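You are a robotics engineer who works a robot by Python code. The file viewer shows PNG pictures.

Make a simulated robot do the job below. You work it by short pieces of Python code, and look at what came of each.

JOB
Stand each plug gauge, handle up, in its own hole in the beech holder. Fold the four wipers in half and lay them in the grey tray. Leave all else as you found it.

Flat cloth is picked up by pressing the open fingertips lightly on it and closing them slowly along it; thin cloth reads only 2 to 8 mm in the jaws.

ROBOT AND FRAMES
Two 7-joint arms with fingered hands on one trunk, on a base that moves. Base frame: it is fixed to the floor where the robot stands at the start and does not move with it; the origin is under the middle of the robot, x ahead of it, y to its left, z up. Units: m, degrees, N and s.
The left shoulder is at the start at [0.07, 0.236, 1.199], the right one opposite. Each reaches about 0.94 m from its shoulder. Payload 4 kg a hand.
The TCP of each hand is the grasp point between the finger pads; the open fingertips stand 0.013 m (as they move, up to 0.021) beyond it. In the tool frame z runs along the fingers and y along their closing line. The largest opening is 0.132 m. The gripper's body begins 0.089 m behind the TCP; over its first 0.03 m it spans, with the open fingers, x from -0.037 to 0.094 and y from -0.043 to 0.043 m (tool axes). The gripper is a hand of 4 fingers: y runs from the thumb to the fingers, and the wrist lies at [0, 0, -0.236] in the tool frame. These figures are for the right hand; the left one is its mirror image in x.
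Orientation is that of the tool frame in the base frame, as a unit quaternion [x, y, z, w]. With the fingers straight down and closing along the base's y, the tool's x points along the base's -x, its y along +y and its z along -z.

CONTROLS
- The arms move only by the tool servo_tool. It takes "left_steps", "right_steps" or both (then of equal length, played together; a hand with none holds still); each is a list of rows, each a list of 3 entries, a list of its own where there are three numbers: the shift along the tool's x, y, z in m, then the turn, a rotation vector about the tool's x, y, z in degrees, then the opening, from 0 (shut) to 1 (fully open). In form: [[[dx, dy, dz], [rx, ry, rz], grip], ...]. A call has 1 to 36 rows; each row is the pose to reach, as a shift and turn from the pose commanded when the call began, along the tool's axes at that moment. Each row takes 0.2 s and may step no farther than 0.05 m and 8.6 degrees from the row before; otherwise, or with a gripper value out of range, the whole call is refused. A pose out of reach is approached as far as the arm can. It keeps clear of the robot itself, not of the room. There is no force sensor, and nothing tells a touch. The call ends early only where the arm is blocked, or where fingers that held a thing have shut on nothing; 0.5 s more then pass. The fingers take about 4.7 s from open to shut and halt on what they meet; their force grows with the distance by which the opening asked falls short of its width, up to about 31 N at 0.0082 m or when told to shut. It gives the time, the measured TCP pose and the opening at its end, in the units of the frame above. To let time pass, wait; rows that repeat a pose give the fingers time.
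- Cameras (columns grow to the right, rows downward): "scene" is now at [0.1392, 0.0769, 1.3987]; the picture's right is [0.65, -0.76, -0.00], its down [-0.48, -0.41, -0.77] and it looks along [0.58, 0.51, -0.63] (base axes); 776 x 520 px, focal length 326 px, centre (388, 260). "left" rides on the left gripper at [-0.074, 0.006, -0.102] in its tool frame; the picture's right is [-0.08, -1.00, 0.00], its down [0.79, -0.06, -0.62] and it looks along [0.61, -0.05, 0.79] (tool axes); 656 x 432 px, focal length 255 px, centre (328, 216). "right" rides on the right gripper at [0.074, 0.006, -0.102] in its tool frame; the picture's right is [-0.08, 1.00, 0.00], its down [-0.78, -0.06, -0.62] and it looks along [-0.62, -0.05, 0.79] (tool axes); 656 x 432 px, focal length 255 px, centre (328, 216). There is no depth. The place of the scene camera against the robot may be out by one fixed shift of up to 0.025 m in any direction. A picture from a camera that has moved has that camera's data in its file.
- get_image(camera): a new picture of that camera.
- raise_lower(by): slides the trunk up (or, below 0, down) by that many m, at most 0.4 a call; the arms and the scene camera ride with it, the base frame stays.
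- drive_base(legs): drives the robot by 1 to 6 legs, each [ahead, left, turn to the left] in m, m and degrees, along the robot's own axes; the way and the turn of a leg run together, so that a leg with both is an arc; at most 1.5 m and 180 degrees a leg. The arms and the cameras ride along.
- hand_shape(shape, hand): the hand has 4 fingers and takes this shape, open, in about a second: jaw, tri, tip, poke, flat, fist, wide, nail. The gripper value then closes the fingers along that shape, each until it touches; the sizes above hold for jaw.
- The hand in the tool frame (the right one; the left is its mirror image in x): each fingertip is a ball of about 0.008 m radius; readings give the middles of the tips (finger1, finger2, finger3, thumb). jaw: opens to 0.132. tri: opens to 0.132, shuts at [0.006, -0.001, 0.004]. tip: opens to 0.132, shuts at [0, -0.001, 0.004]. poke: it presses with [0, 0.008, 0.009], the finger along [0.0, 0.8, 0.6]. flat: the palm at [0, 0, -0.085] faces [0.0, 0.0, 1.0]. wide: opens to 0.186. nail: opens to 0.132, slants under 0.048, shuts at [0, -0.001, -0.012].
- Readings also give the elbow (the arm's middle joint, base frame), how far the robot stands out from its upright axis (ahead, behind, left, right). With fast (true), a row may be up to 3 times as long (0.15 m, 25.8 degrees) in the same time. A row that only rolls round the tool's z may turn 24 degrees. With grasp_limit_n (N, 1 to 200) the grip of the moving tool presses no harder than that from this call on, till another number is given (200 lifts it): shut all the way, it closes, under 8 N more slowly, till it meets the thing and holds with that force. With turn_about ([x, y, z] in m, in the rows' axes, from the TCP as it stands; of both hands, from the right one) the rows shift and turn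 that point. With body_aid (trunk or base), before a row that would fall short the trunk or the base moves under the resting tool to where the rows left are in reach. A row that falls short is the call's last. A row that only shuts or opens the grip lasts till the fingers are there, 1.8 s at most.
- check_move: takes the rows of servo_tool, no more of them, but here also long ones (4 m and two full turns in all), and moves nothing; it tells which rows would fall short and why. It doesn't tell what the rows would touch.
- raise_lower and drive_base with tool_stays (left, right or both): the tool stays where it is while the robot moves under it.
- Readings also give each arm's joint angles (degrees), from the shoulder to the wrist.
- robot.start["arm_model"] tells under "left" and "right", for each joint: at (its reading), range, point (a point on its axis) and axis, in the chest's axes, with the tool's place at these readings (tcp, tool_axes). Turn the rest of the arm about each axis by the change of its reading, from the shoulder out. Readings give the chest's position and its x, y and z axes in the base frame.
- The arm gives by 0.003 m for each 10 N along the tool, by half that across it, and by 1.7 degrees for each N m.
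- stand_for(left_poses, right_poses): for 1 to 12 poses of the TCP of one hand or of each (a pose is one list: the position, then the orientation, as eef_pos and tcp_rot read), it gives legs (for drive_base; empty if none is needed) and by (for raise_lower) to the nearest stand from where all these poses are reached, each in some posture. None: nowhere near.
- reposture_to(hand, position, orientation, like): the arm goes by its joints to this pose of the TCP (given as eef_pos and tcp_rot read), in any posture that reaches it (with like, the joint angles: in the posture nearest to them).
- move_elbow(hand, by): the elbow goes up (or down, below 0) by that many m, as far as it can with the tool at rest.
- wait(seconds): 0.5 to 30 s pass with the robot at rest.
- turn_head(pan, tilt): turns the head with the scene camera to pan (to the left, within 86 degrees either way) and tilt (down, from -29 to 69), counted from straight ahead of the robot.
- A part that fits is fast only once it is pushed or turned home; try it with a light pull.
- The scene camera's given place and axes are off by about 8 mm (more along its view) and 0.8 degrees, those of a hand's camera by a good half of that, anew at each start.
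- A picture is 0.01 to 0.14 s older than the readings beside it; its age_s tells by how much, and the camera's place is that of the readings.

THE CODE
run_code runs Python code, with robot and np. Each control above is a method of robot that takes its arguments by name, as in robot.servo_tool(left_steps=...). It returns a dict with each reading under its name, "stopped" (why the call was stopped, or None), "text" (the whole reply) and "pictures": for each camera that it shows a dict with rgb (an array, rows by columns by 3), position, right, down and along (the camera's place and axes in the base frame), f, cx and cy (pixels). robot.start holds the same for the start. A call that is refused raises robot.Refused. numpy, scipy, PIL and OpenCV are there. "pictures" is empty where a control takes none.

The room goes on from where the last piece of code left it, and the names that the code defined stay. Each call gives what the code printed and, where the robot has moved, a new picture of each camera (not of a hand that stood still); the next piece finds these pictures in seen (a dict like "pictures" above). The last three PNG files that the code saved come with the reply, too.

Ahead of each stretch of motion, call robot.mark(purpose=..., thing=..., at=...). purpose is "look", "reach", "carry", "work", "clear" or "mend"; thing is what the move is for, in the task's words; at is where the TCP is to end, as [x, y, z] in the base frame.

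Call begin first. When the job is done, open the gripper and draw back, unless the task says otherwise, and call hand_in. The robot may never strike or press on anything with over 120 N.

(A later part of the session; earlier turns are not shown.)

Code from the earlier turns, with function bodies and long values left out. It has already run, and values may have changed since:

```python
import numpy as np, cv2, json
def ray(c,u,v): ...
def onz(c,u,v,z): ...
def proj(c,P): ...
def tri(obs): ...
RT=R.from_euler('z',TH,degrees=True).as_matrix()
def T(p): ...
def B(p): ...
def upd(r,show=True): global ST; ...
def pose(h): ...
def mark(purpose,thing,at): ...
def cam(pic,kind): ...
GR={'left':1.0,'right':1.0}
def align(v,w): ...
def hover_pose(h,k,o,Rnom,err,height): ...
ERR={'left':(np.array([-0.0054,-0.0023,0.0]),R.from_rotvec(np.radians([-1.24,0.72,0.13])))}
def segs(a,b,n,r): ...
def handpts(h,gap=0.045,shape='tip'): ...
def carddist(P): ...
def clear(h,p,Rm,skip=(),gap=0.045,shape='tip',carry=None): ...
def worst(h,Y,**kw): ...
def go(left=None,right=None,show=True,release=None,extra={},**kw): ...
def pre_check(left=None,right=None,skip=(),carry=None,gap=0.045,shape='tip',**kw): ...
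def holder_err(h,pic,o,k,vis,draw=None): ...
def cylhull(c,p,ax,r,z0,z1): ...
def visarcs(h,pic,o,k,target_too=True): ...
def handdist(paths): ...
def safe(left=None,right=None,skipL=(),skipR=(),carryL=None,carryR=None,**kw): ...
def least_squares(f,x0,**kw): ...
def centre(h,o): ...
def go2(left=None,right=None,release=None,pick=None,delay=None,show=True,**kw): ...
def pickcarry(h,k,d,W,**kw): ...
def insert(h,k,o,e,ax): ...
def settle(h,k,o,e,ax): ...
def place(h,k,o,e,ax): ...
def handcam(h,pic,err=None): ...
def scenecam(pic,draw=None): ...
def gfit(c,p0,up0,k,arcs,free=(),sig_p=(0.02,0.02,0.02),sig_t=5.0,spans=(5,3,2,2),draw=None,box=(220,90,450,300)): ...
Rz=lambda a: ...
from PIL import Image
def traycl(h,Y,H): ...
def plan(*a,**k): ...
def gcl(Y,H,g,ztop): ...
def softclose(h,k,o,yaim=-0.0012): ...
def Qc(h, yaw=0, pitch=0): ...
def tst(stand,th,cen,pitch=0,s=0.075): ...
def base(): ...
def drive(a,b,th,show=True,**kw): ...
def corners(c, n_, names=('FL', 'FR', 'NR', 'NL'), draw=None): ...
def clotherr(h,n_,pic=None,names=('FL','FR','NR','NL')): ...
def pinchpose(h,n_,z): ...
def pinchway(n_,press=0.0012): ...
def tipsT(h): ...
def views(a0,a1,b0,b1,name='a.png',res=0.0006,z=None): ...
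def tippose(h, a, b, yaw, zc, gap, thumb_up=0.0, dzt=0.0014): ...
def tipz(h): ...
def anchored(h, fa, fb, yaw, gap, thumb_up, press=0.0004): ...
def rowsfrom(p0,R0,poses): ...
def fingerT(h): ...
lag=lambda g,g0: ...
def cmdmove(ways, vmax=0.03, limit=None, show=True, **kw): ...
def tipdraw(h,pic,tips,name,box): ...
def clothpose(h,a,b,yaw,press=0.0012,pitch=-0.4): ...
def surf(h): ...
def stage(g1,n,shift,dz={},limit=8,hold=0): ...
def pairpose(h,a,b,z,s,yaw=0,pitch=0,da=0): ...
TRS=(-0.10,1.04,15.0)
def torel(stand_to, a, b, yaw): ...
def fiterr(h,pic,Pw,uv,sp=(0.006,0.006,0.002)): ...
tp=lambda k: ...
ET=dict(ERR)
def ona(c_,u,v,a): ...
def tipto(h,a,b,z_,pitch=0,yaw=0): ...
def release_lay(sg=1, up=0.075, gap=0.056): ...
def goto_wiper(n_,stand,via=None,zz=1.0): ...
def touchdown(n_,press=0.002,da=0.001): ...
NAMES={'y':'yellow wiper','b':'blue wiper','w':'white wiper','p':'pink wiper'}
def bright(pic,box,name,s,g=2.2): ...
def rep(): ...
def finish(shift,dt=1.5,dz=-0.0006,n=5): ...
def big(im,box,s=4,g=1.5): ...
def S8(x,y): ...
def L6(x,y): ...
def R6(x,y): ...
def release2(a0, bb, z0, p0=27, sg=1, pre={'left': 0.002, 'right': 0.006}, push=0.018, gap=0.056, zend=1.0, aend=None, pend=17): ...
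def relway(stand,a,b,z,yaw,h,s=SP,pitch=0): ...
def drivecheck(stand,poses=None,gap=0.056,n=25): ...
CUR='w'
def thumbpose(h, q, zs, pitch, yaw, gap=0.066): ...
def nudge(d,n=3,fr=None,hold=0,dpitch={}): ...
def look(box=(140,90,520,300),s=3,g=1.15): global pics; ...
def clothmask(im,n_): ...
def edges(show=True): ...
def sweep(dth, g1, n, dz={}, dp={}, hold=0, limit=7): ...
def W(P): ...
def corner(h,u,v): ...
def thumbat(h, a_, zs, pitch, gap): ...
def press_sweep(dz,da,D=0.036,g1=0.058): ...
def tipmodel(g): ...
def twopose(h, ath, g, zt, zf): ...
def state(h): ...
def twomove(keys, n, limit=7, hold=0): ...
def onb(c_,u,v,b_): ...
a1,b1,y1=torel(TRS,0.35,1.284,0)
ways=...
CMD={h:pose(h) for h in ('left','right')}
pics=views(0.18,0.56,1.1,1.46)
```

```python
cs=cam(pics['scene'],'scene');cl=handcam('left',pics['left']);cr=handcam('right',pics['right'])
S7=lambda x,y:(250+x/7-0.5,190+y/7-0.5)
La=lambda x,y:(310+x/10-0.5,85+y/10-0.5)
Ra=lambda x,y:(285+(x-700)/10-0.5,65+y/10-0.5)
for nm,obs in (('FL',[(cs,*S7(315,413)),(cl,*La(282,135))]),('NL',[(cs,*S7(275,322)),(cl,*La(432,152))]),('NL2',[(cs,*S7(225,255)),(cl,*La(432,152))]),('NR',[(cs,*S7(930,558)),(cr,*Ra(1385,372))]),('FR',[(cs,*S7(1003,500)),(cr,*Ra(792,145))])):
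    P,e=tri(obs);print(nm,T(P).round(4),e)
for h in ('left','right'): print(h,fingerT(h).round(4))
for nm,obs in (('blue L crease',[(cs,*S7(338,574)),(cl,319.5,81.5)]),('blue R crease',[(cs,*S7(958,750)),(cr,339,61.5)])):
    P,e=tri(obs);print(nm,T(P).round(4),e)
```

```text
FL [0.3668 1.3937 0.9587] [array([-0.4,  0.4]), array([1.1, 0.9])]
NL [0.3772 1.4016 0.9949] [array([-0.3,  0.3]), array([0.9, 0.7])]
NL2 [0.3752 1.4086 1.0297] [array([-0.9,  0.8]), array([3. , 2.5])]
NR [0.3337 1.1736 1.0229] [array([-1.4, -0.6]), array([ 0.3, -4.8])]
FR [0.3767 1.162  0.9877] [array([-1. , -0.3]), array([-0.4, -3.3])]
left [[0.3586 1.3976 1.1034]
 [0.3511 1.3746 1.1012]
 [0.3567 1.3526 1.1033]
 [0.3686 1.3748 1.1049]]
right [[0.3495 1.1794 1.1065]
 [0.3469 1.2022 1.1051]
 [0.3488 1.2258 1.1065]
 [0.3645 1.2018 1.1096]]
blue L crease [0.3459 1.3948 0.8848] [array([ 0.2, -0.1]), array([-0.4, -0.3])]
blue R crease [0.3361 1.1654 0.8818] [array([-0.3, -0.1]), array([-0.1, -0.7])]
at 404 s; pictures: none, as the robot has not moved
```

```python
def ona(c_,u,v,a_):
    d=ray(c_,u,v)@RT;p=T(c_['position']);return (p+d*(a_-p[0])/d[0]).round(4)
for xy_ in ((315,413),(400,418),(500,447),(620,482),(740,510),(860,512),(940,510),(1003,500)):
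    print(xy_,ona(cs,*S7(*xy_),0.36),ona(cs,*S7(*xy_),0.37))
bb={'left':1.376,'right':1.203}
DZ={'left':0.004,'right':-0.006}
K=[(0.26,1.05,-6,0.025),(0.222,1.015,-10,0.016),(0.226,1.001,-10,0.01),(0.243,0.992,-10,0.012),(0.250,0.958,-10,0.014),(0.275,0.93,-10,0.014),(0.305,0.902,-10,0.014),(0.326,0.888,-12,0.01)]
ways={h:[(*tipto(h,a,bb[h],z_+DZ[h]*min(1,(z_-0.888)/0.06),pt),0.0,v) for a,z_,pt,v in K] for h in bb}
print(safe(**ways))
```

```text
(315, 413) [0.36   1.3855 0.9741] [0.37   1.395  0.9548]
(400, 418) [0.36   1.3537 0.9838] [0.37   1.3623 0.9647]
(500, 447) [0.36   1.3207 0.9795] [0.37   1.3282 0.9603]
(620, 482) [0.36   1.2811 0.9742] [0.37   1.2874 0.9549]
(740, 510) [0.36   1.2412 0.9737] [0.37   1.2462 0.9544]
(860, 512) [0.36   1.2009 0.9902] [0.37   1.2047 0.9713]
(940, 510) [0.36   1.1752 1.0027] [0.37   1.1782 0.9843]
(1003, 500) [0.36   1.1557 1.0173] [0.37   1.1581 0.9993]
rows 24 every row is in reach {'left': {}, 'right': {'card': 16}} hands 92.0
True
at 408 s; pictures: scene
```

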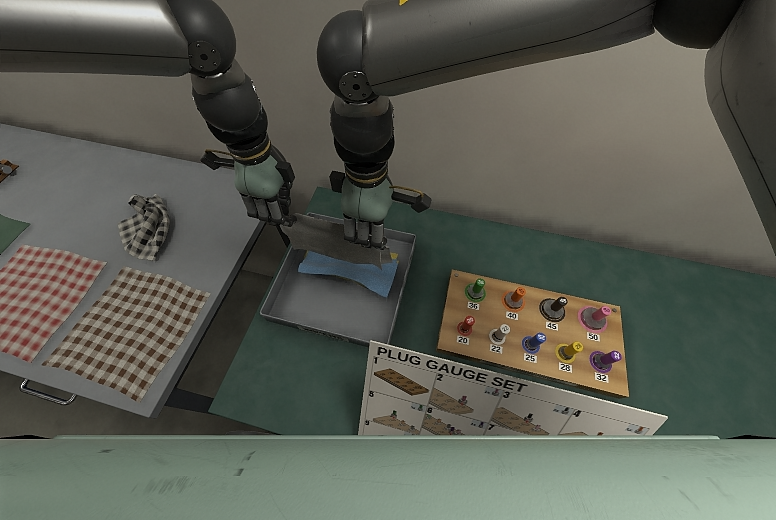

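```python
DZ={'left':0.006,'right':-0.008}
K=[(0.27,1.055,-7,0.025),(0.229,1.017,-14,0.016),(0.231,1.001,-14,0.01),(0.249,0.990,-14,0.011),(0.249,0.978,-14,0.011),(0.246,0.958,-14,0.012)]
ways={h:[(*tipto(h,a,bb[h],z_+DZ[h],pt),0.0,v) for a,z_,pt,v in K] for h in bb}
assert safe(**ways)
mark('carry',NAMES[CUR],[0.33,1.38,0.892])
cmdmove(ways,limit=7)
pics={k:robot.get_image(camera=k)['pictures'][k] for k in ('scene','left','right')}
Image.fromarray(np.hstack([big(pics['left']['rgb'],(250,50,410,210),5,1.4),big(pics['right']['rgb'],(250,50,410,210),5,1.4)])).save('a.png')
Image.fromarray(big(pics['scene']['rgb'],(240,240,420,380),7,1.6)).save('b.png')
```

```text
rows 16 every row is in reach {'left': {}, 'right': {'card': 17}} hands 92.0
t 412.3 stopped None base [-0.0973  1.0444] 14.59 chest z 1.4474
  left [0.2461 1.3812 0.9702] yaw,tilts [-89.9  12.6   0.7] gap 0.0 elbow [0.149 1.546 1.436] [91.3, 36.9, -124.6, 104.3, -65.3, 2.2, -39.1]
  right [0.2475 1.1928 0.9547] yaw,tilts [89.8 13.7  1.1] gap 0.0042 elbow [0.36  0.935 1.391] [83.0, 2.1, -116.3, 92.0, -59.0, 5.0, 14.2]
at 413 s; pictures: scene, right, left, a.png, b.png
```

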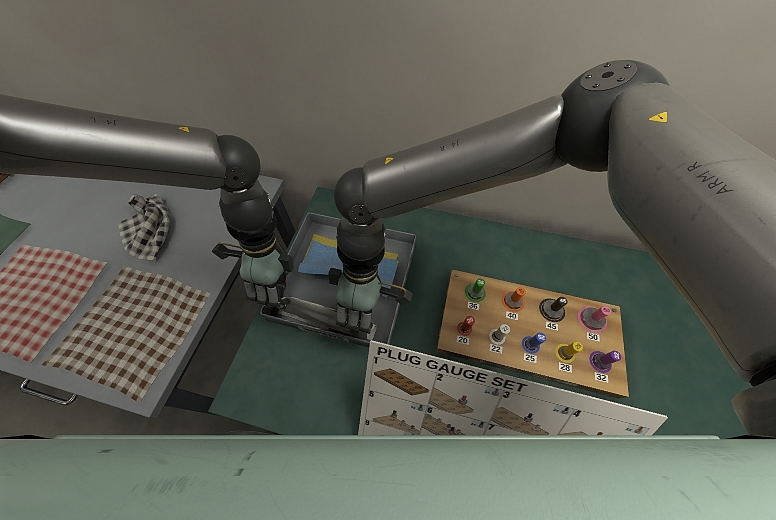

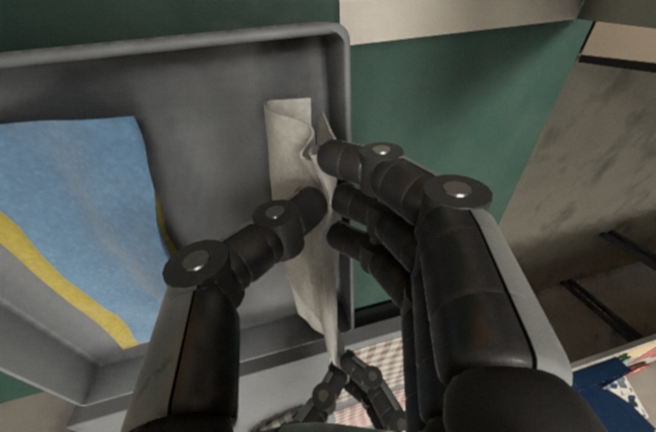

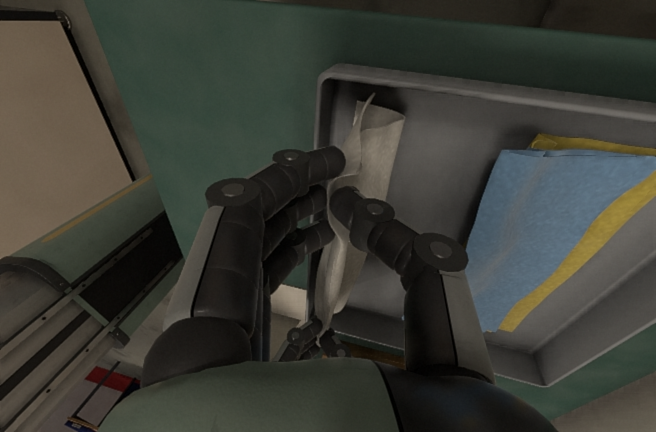

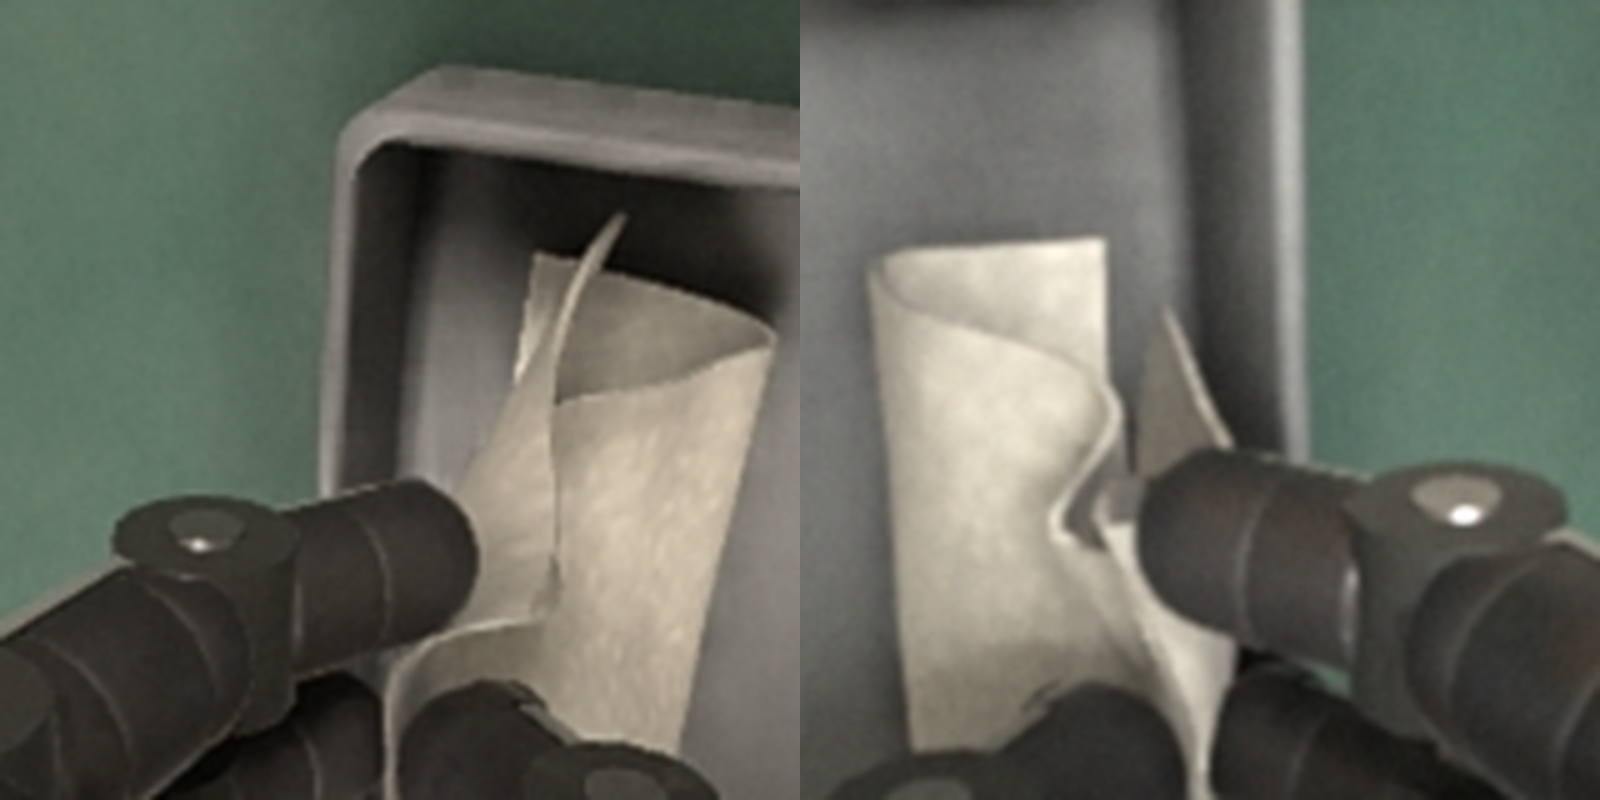

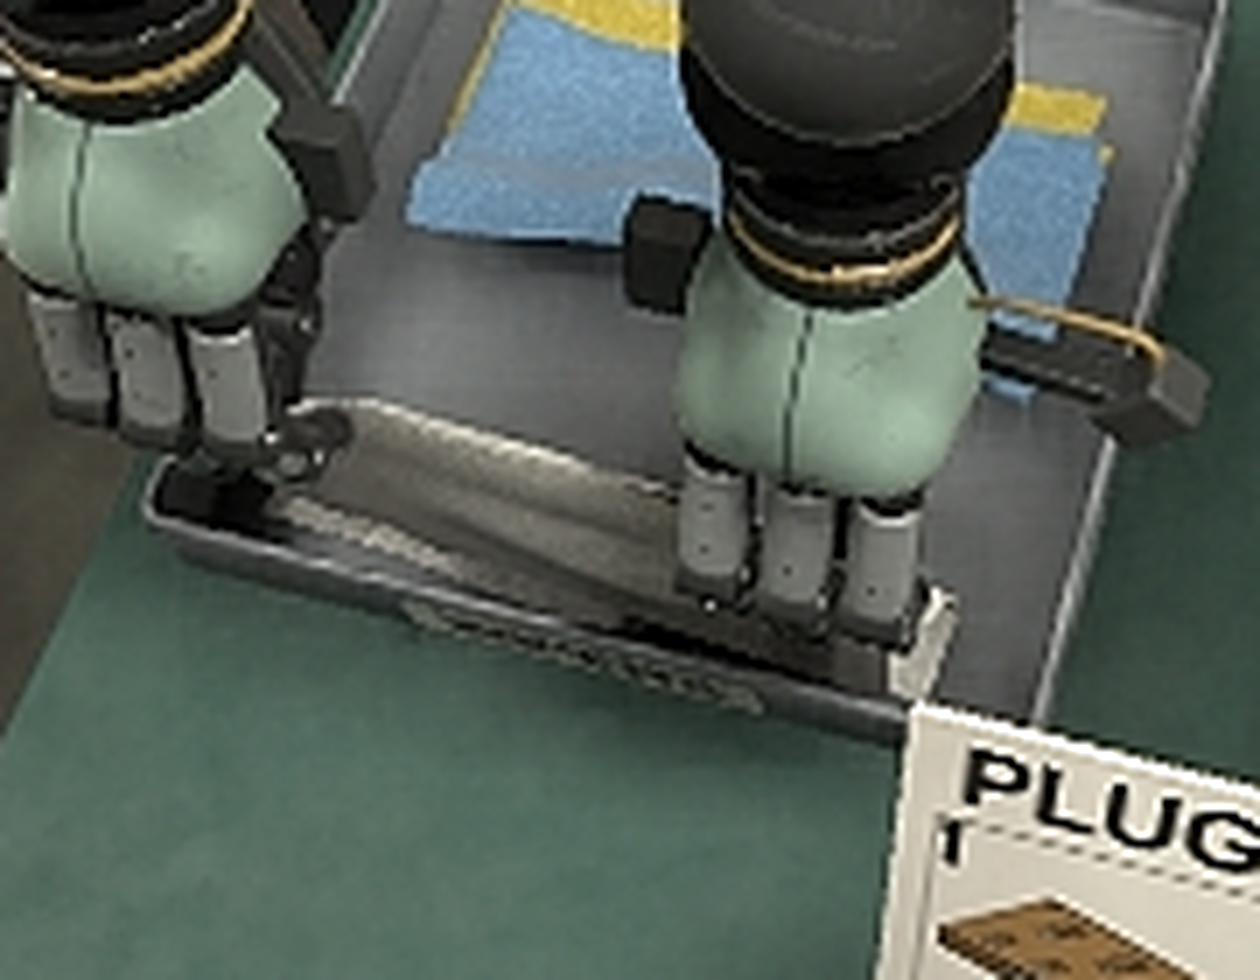

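```python
AE={'left':0.326,'right':0.316}
ways={h:[(*tipto(h,0.268,bb[h],0.935+DZ[h]*0.7,-14),0.0,0.014),(*tipto(h,AE[h]-0.024,bb[h],0.905+DZ[h]*0.3,-16),0.0,0.014),(*tipto(h,AE[h],bb[h],0.886,-18),0.0,0.01)] for h in bb}
assert safe(**ways)
cmdmove(ways,limit=7)
pics={k:robot.get_image(camera=k)['pictures'][k] for k in ('scene','left','right')}
Image.fromarray(np.hstack([big(pics['left']['rgb'],(190,80,430,300),4,1.4),big(pics['right']['rgb'],(230,80,470,300),4,1.4)])).save('a.png')
Image.fromarray(big(pics['scene']['rgb'],(240,220,420,360),7,1.6)).save('b.png')
```

```text
rows 11 every row is in reach {'left': {}, 'right': {}} hands 96.0
t 417.0 stopped None base [-0.0973  1.0444] 14.59 chest z 1.4472
  left [0.3267 1.3816 0.8916] yaw,tilts [-89.9  16.5   0.8] gap 0.0 elbow [0.204 1.464 1.371] [79.9, 20.0, -124.7, 69.1, -64.5, 13.0, -53.0]
  right [0.3175 1.1927 0.8913] yaw,tilts [89.7 17.9  1. ] gap 0.0042 elbow [0.344 0.956 1.354] [77.1, -2.0, -122.2, 66.9, -55.7, 17.5, -2.6]
at 417 s; pictures: scene, right, left, a.png, b.png
```

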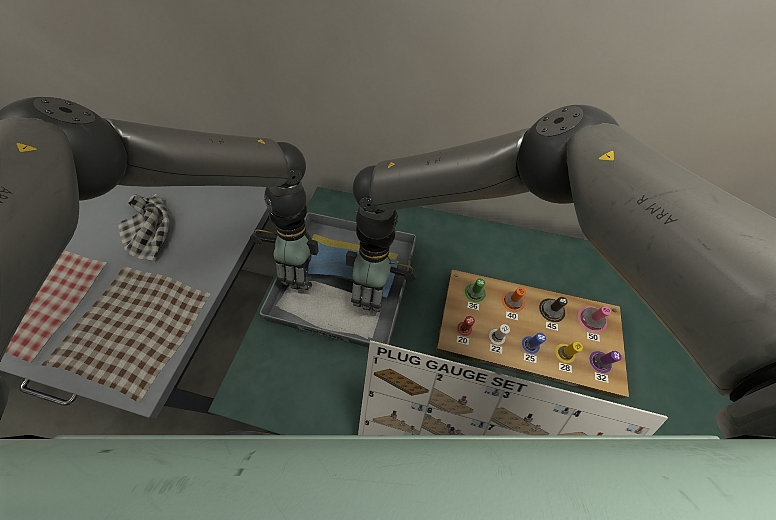

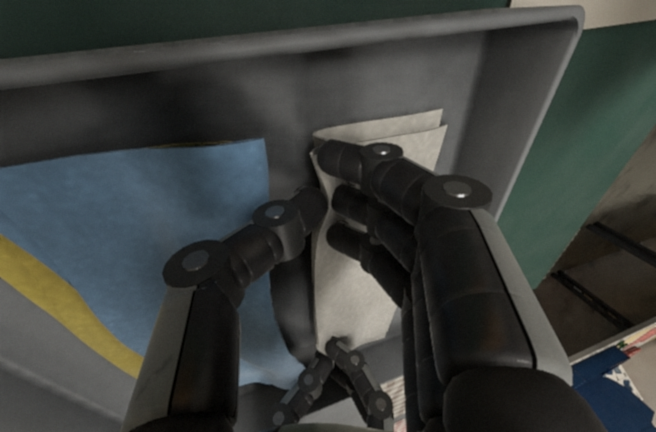

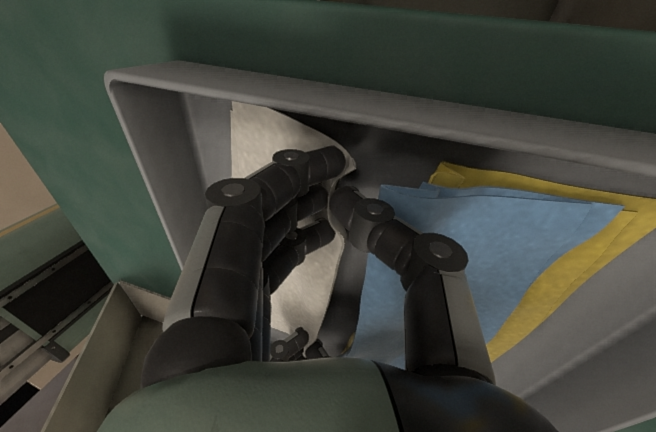

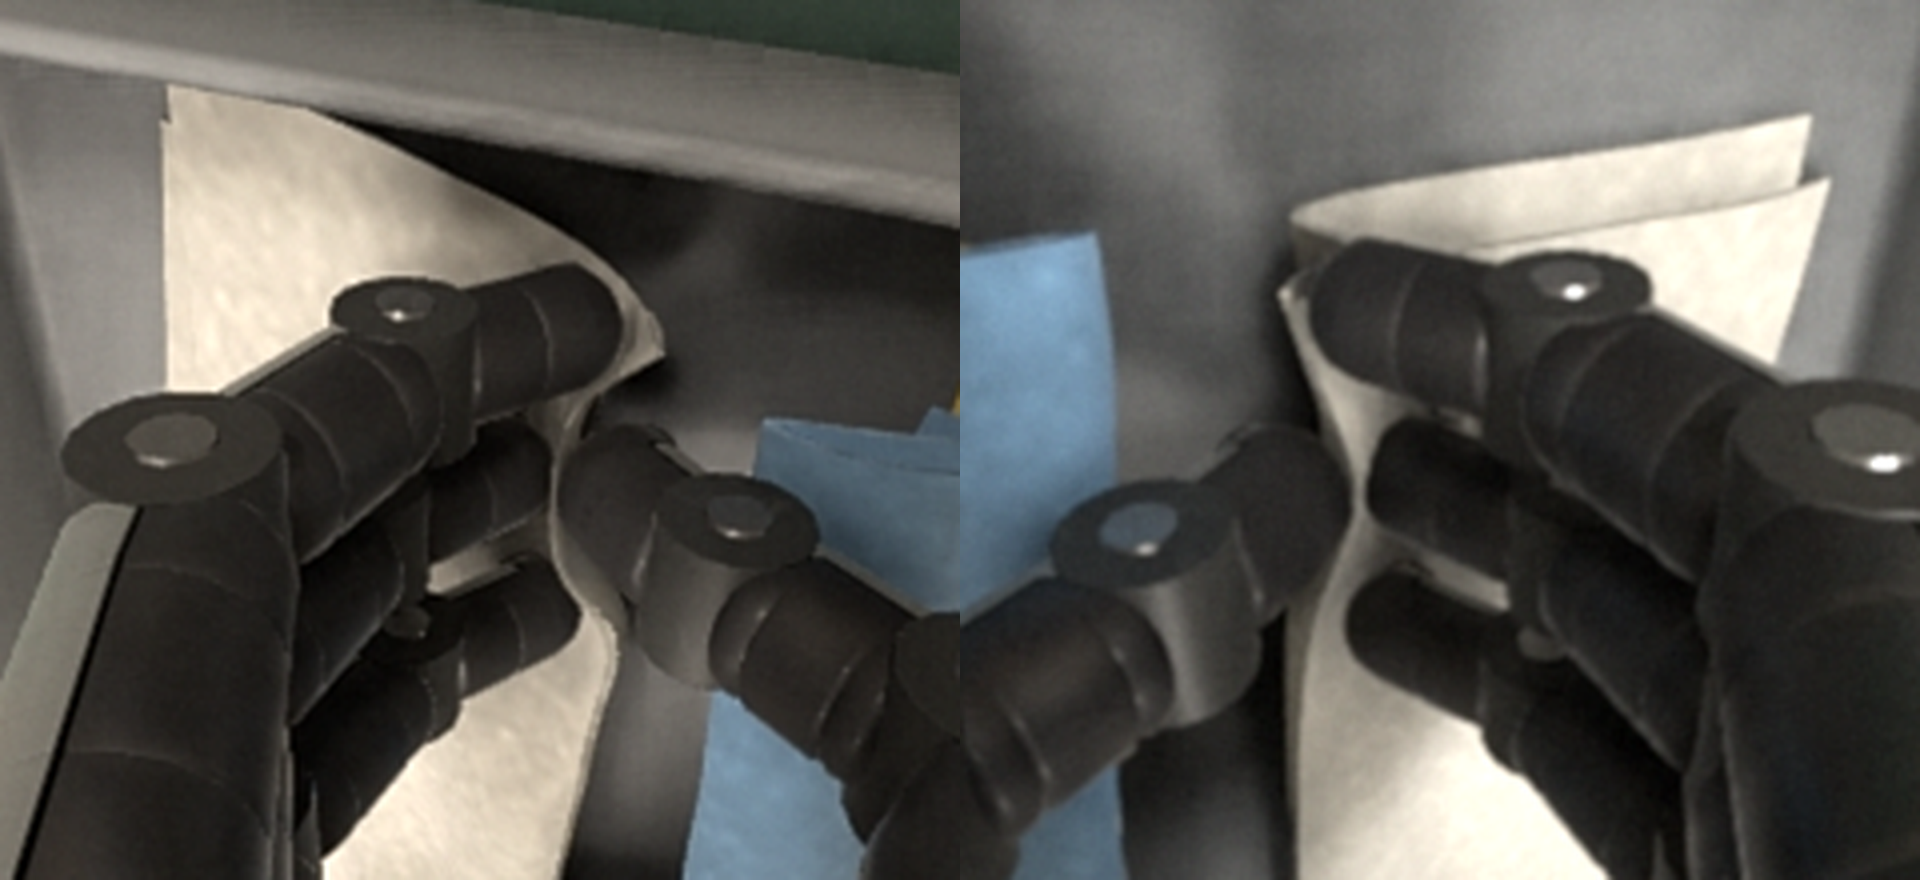

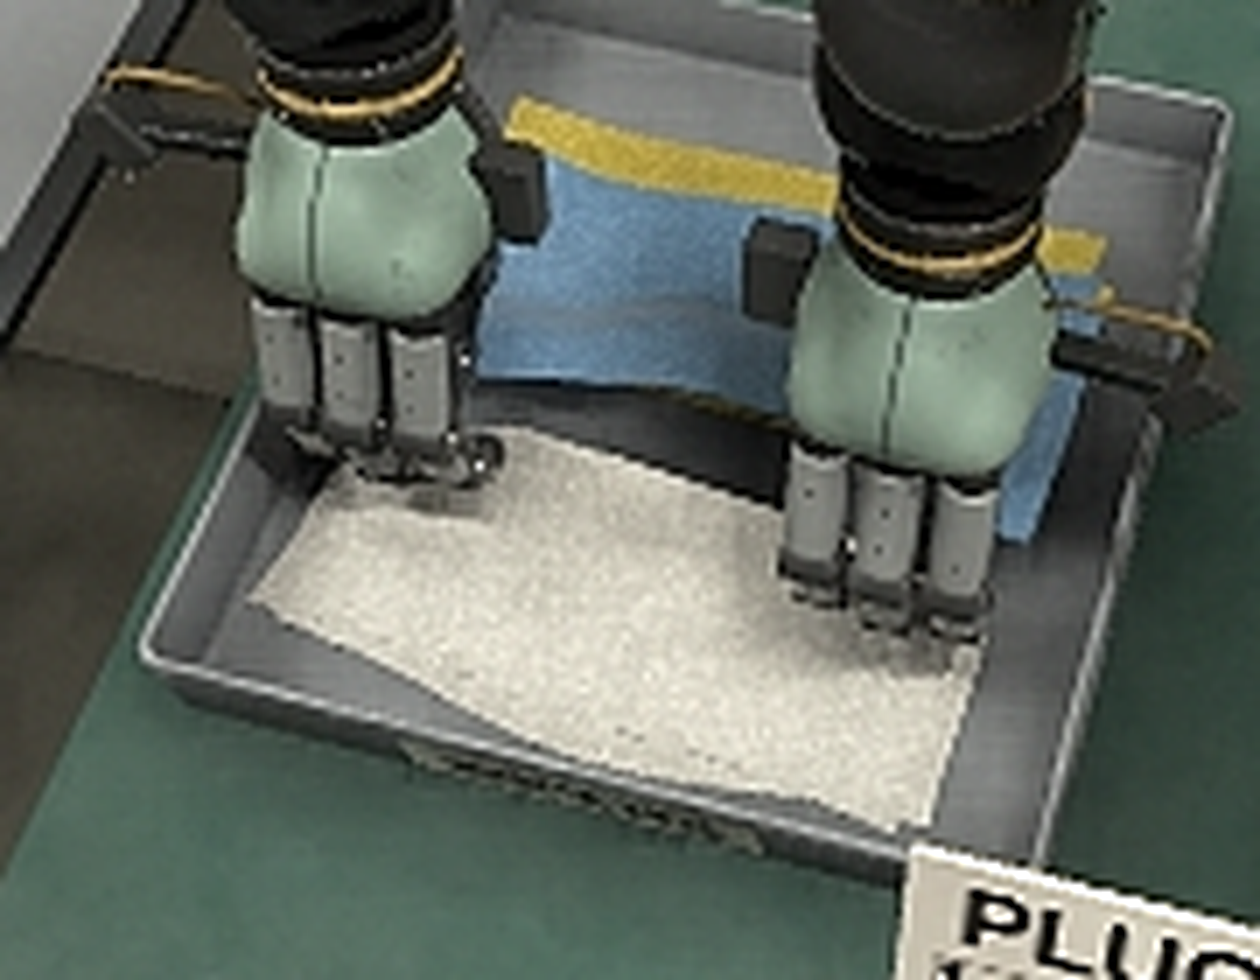

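```python
def release3(AE,bb,z0,p0,zend=1.03,aend=0.36,gap=0.036,gend=0.066):
    st={}
    for h in ('left','right'):
        a=AE[h];P=[(*tipto(h,a,bb[h],z0-0.002,p0),gap/.132)]
        for da,dz,pf in ((-0.002,-0.002,0.9),(-0.004,-0.001,0.7),(-0.006,0.001,0.45),(-0.007,0.005,0.2),(-0.006,0.012,0.0)):
            P.append((*tipto(h,a+da,bb[h],z0+dz,p0*pf),gap/.132))
        for f in (0.12,0.3,0.52,0.74,0.92,1.0):
            P.append((*tipto(h,a-0.006+(aend-a+0.006)*f*f,bb[h],z0+0.012+(zend-z0-0.012)*f,0),gend/.132))
        st[h+'_steps']=rowsfrom(*CMD[h],P);CMD[h]=P[-1][:2];GR[h]=gend/.132
    mark('clear',NAMES[CUR],CMD['left'][0])
    r=robot.servo_tool(**st);upd(r);return r
release3(AE,bb,0.886,-18)
pics=views(0.18,0.56,1.1,1.46,z=0.872)
Image.fromarray(np.hstack([big(pics['left']['rgb'],(160,30,400,290),3,1.3),big(pics['right']['rgb'],(260,30,500,290),3,1.3)])).save('b.png')
Image.fromarray(big(pics['scene']['rgb'],(240,220,420,360),7,1.6)).save('c.png')
```

```text
t 420.0 stopped None base [-0.0973  1.0444] 14.59 chest z 1.4472
  left [0.3598 1.3812 1.0371] yaw,tilts [-89.4  -1.3   1.1] gap 0.0651 elbow [0.152 1.541 1.467] [96.5, 36.3, -117.1, 100.1, -66.1, -0.7, -41.3]
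  right [0.3604 1.1922 1.036 ] yaw,tilts [89.6 -0.1  1. ] gap 0.0653 elbow [0.367 0.924 1.463] [94.7, 4.3, -113.9, 92.2, -65.2, 3.2, 12.8]
at 420 s; pictures: scene, right, left, a.png, b.png, c.png
```

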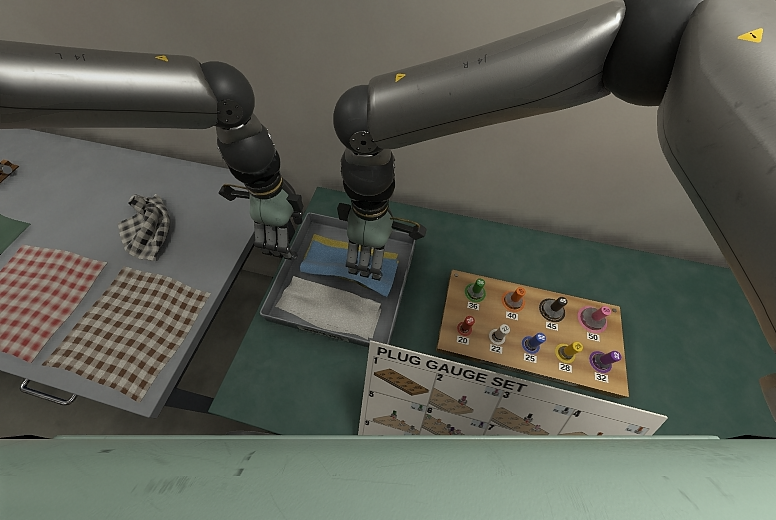

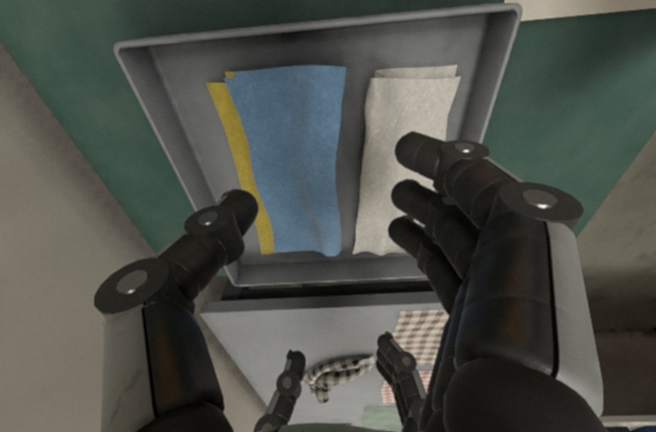

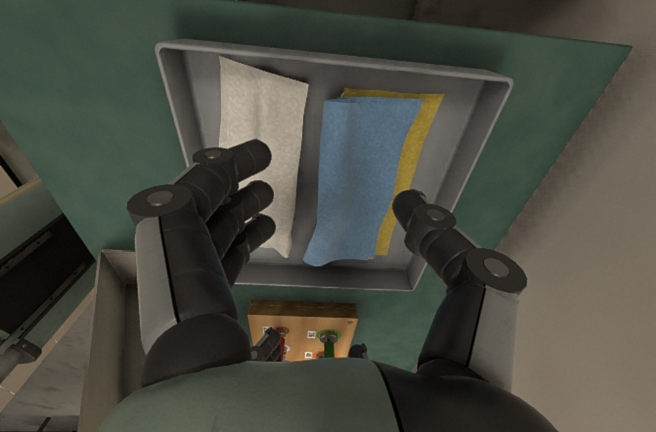

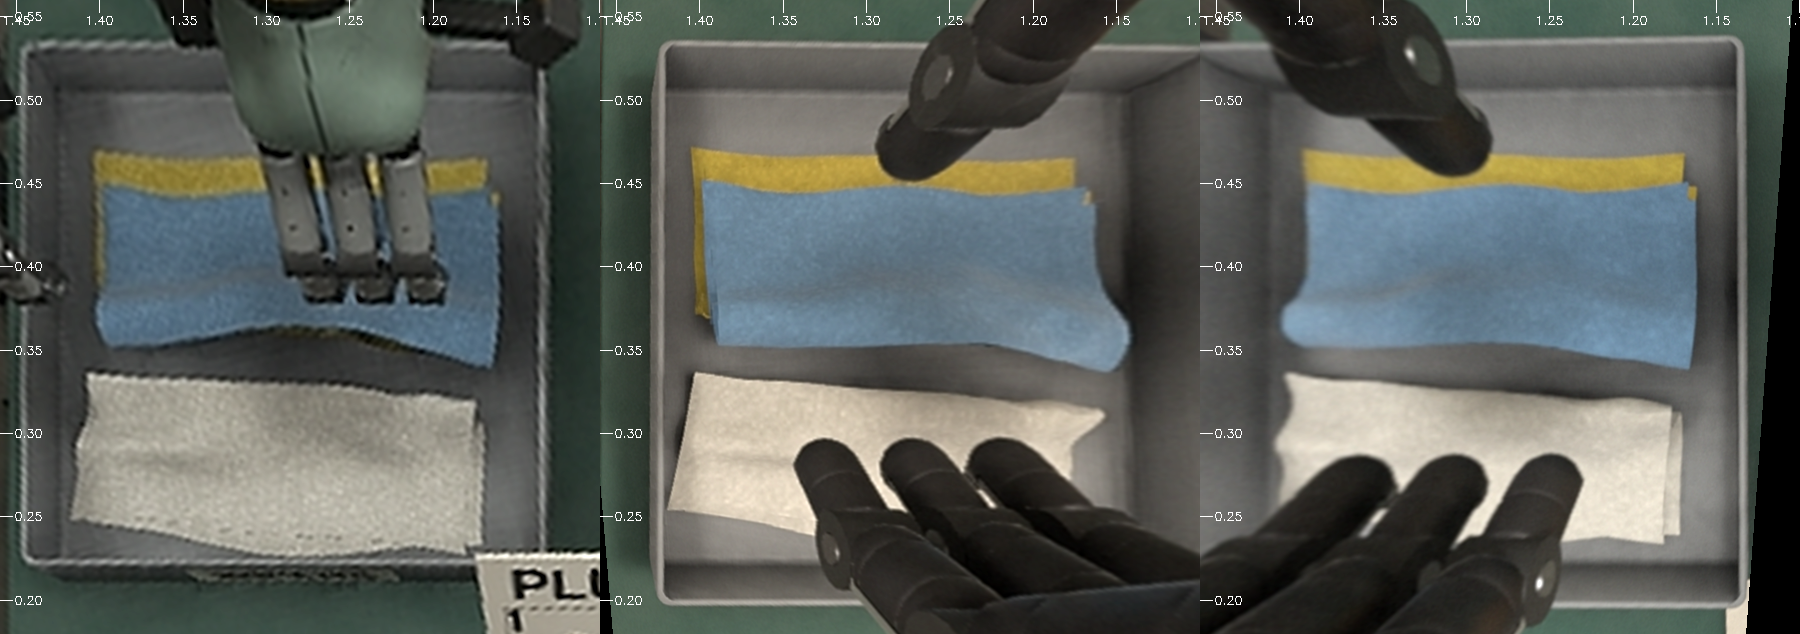

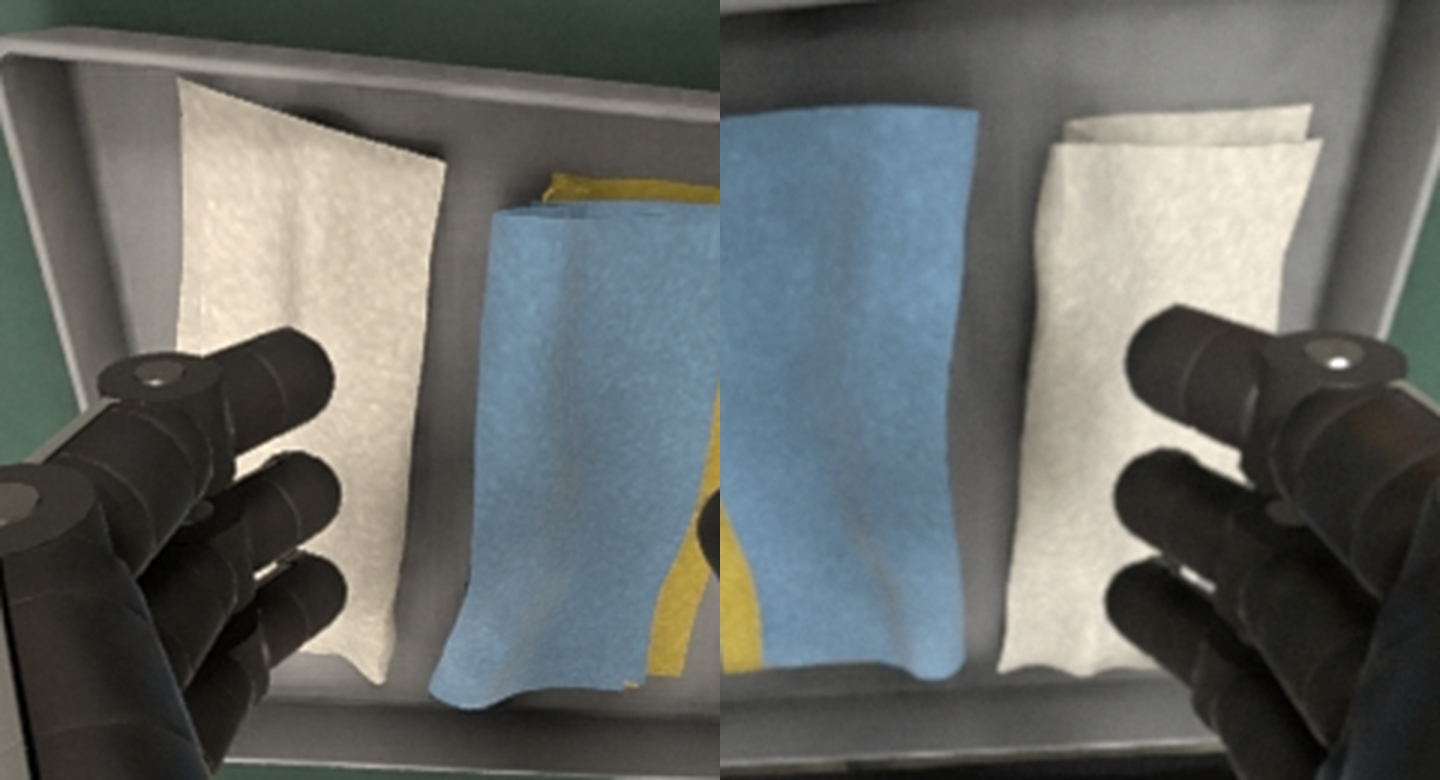

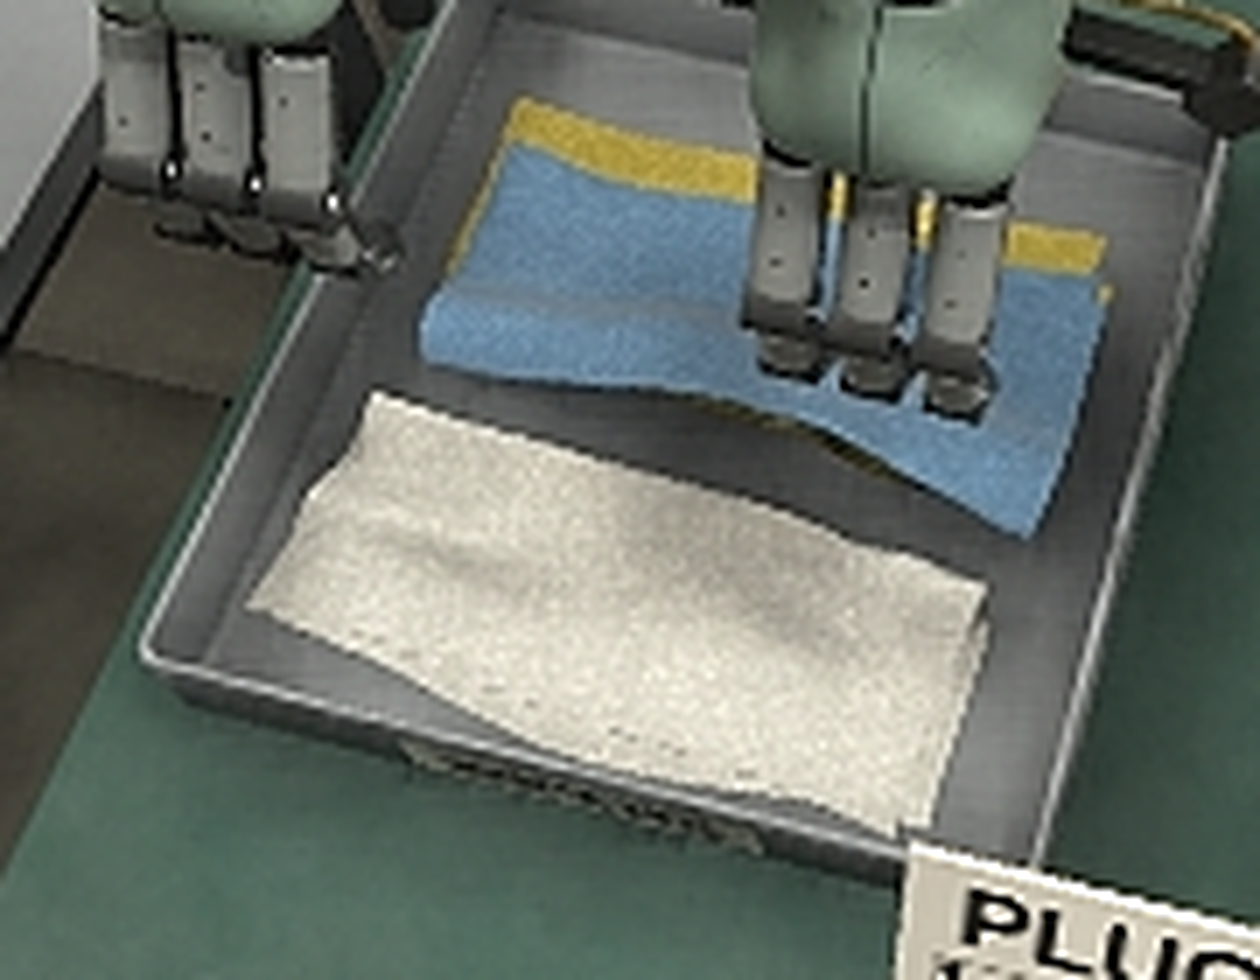

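```python
cs=cam(pics['scene'],'scene');cl=handcam('left',pics['left']);cr=handcam('right',pics['right'])
S7=lambda x,y:(240+x/7-0.5,220+y/7-0.5)
La=lambda x,y:(160+x/3-0.5,30+y/3-0.5)
Ra=lambda x,y:(260+(x-720)/3-0.5,30+y/3-0.5)
for nm,obs in (('crest L',[(cs,*S7(372,393)),(cl,*La(446,160)),(cr,*Ra(1000,672))]),('crest R',[(cs,*S7(985,585)),(cr,*Ra(1055,143)),(cl,*La(383,686))]),('open L',[(cs,*S7(250,605)),(cl,*La(178,75))]),
  ('blue crease L',[(cs,*S7(422,360)),(cl,*La(496,211))]),('blue crease R',[(cs,*S7(1028,538)),(cr,*Ra(978,110)),(cl,*La(430,693))]),('blue open L',[(cs,*S7(513,145)),(cl,422,98)])):
    P,e=tri(obs);print(nm,T(P).round(4),e)
print(T(onz(cr,*Ra(1322,138),0.868)),T(onz(cr,*Ra(1311,103),0.866)),T(onz(cr,*Ra(1063,128),0.87)))
# crest line from the scene silhouette and the hand cameras
def polyray(c_,pts): return [(T(c_['position']),ray(c_,u,v)@RT) for u,v in pts]
crestS=[S7(*p) for p in ((372,393),(450,412),(530,435),(620,462),(700,485),(780,512),(850,540),(905,552),(985,585))]
crestL=[La(*p) for p in ((446,160),(437,230),(428,300),(419,380),(412,450),(407,530),(398,600),(392,650),(383,686))]
from scipy.interpolate import interp1d
uvL=np.array(crestL);fL=interp1d(uvL[:,1],uvL[:,0],fill_value='extrapolate')
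for u,v in crestS:
    zs=np.arange(0.866,0.9,0.0005);E=[]
    for z_ in zs:
        q=proj(cl,onz(cs,u,v,z_));E.append(q[0]-fL(q[1]))
    i=np.argmin(np.abs(E));print(T(onz(cs,u,v,zs[i])).round(4),round(E[i],2))
```

```text
crest L [0.336  1.4063 0.8746] [array([1. , 0.1]), array([-0.4, -1.7]), array([0.2, 0.8])]
crest R [0.316  1.1744 0.8865] [array([ 0.5, -0.4]), array([2.6, 0.3]), array([ 0.8, -0.5])]
open L [0.2522 1.4206 0.8667] [array([ 0.1, -0. ]), array([-0.3, -0.3])]
blue crease L [0.3519 1.3934 0.8799] [array([ 0.6, -0.5]), array([-1.6, -1.3])]
blue crease R [0.3382 1.1653 0.8813] [array([ 0.5, -0.3]), array([2. , 0.6]), array([ 0.5, -0.4])]
blue open L [0.4504 1.4002 0.8707] [array([ 0.1, -0.1]), array([-0.4, -0.2])]
[0.233 1.182 0.868] [0.2378 1.1725 0.866 ] [0.3136 1.173  0.87  ]
[0.337  1.4104 0.871 ] 0.08
[0.3338 1.3772 0.8785] 0.1
[0.3307 1.345  0.8825] 0.02
[0.328  1.3102 0.8845] 0.0
[0.3264 1.2803 0.885 ] -0.04
[0.3242 1.2508 0.8835] -0.0
[0.3217 1.2252 0.88  ] 0.03
[0.3199 1.2047 0.8855] 0.03
[0.3152 1.1753 0.8855] -0.03
at 420 s; pictures: none, as the robot has not moved
```

```python
def tippose(h,ath,b_,g,zth,pitch):
    # thumb ball's middle at (ath,b_,zth), true frame
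    f_,t_=tipmodel(g);Rt=Qc(h,0,pitch);pt=np.array([ath,b_,zth])-Rt.apply(t_)
    return pt-ERR[h][0],ERR[h][1].inv()*Rt,g/.132
bb={'left':1.364,'right':1.203}
AT={'left':0.345,'right':0.3325};ZH={'left':0.8765,'right':0.879}
ways={h:[(*tippose(h,AT[h]+0.01,bb[h],0.035,0.96,-2),0.022),(*tippose(h,AT[h]+0.002,bb[h],0.021,0.905,-4),0.014)] for h in bb}
assert safe(**ways)
mark('mend',NAMES[CUR],ways['left'][-1][0]-[0,0,0.028])
cmdmove(ways)
pics={k:robot.get_image(camera=k)['pictures'][k] for k in ('scene','left','right')}
for h in bb:
    c_=handcam(h,pics[h]);print(h,fingerT(h).round(4))
    im=pics[h]['rgb'].copy();
    for q in ((AT[h],bb[h],0.8645),(AT[h]-0.013,bb[h],0.8805 if h=='left' else 0.8855)):
        print(proj(c_,B(q)).round(1))
Image.fromarray(np.hstack([big(pics['left']['rgb'],(220,80,440,300),4,1.4),big(pics['right']['rgb'],(220,80,440,300),4,1.4)])).save('a.png')
pics=views(0.2,0.42,1.12,1.44,name='b.png',z=0.882)
```

```text
rows 10 every row is in reach {'left': {}, 'right': {}} hands 83.0
t 422.5 stopped None base [-0.0973  1.0444] 14.59 chest z 1.4491
  left [0.3259 1.3694 0.9113] yaw,tilts [-89.7   2.8   0.8] gap 0.0224 elbow [0.169 1.518 1.391] [82.2, 31.1, -120.9, 89.9, -57.5, -5.5, -45.4]
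  right [0.3147 1.1927 0.9109] yaw,tilts [89.6  3.9  1.2] gap 0.0224 elbow [0.352 0.947 1.377] [80.7, -0.2, -121.2, 82.7, -56.2, -2.1, 8.8]
left [[0.3093 1.3865 0.9051]
 [0.3111 1.3633 0.9046]
 [0.3096 1.3402 0.9047]
 [0.3465 1.3634 0.9058]]
[364.2 169.9]
[344.5 179.6]
right [[0.2983 1.1791 0.9056]
 [0.2966 1.2027 0.9064]
 [0.2986 1.225  0.9047]
 [0.3339 1.2023 0.905 ]]
[291.9 168.2]
[313.9 183.3]
at 422 s; pictures: scene, right, left, a.png, b.png
```

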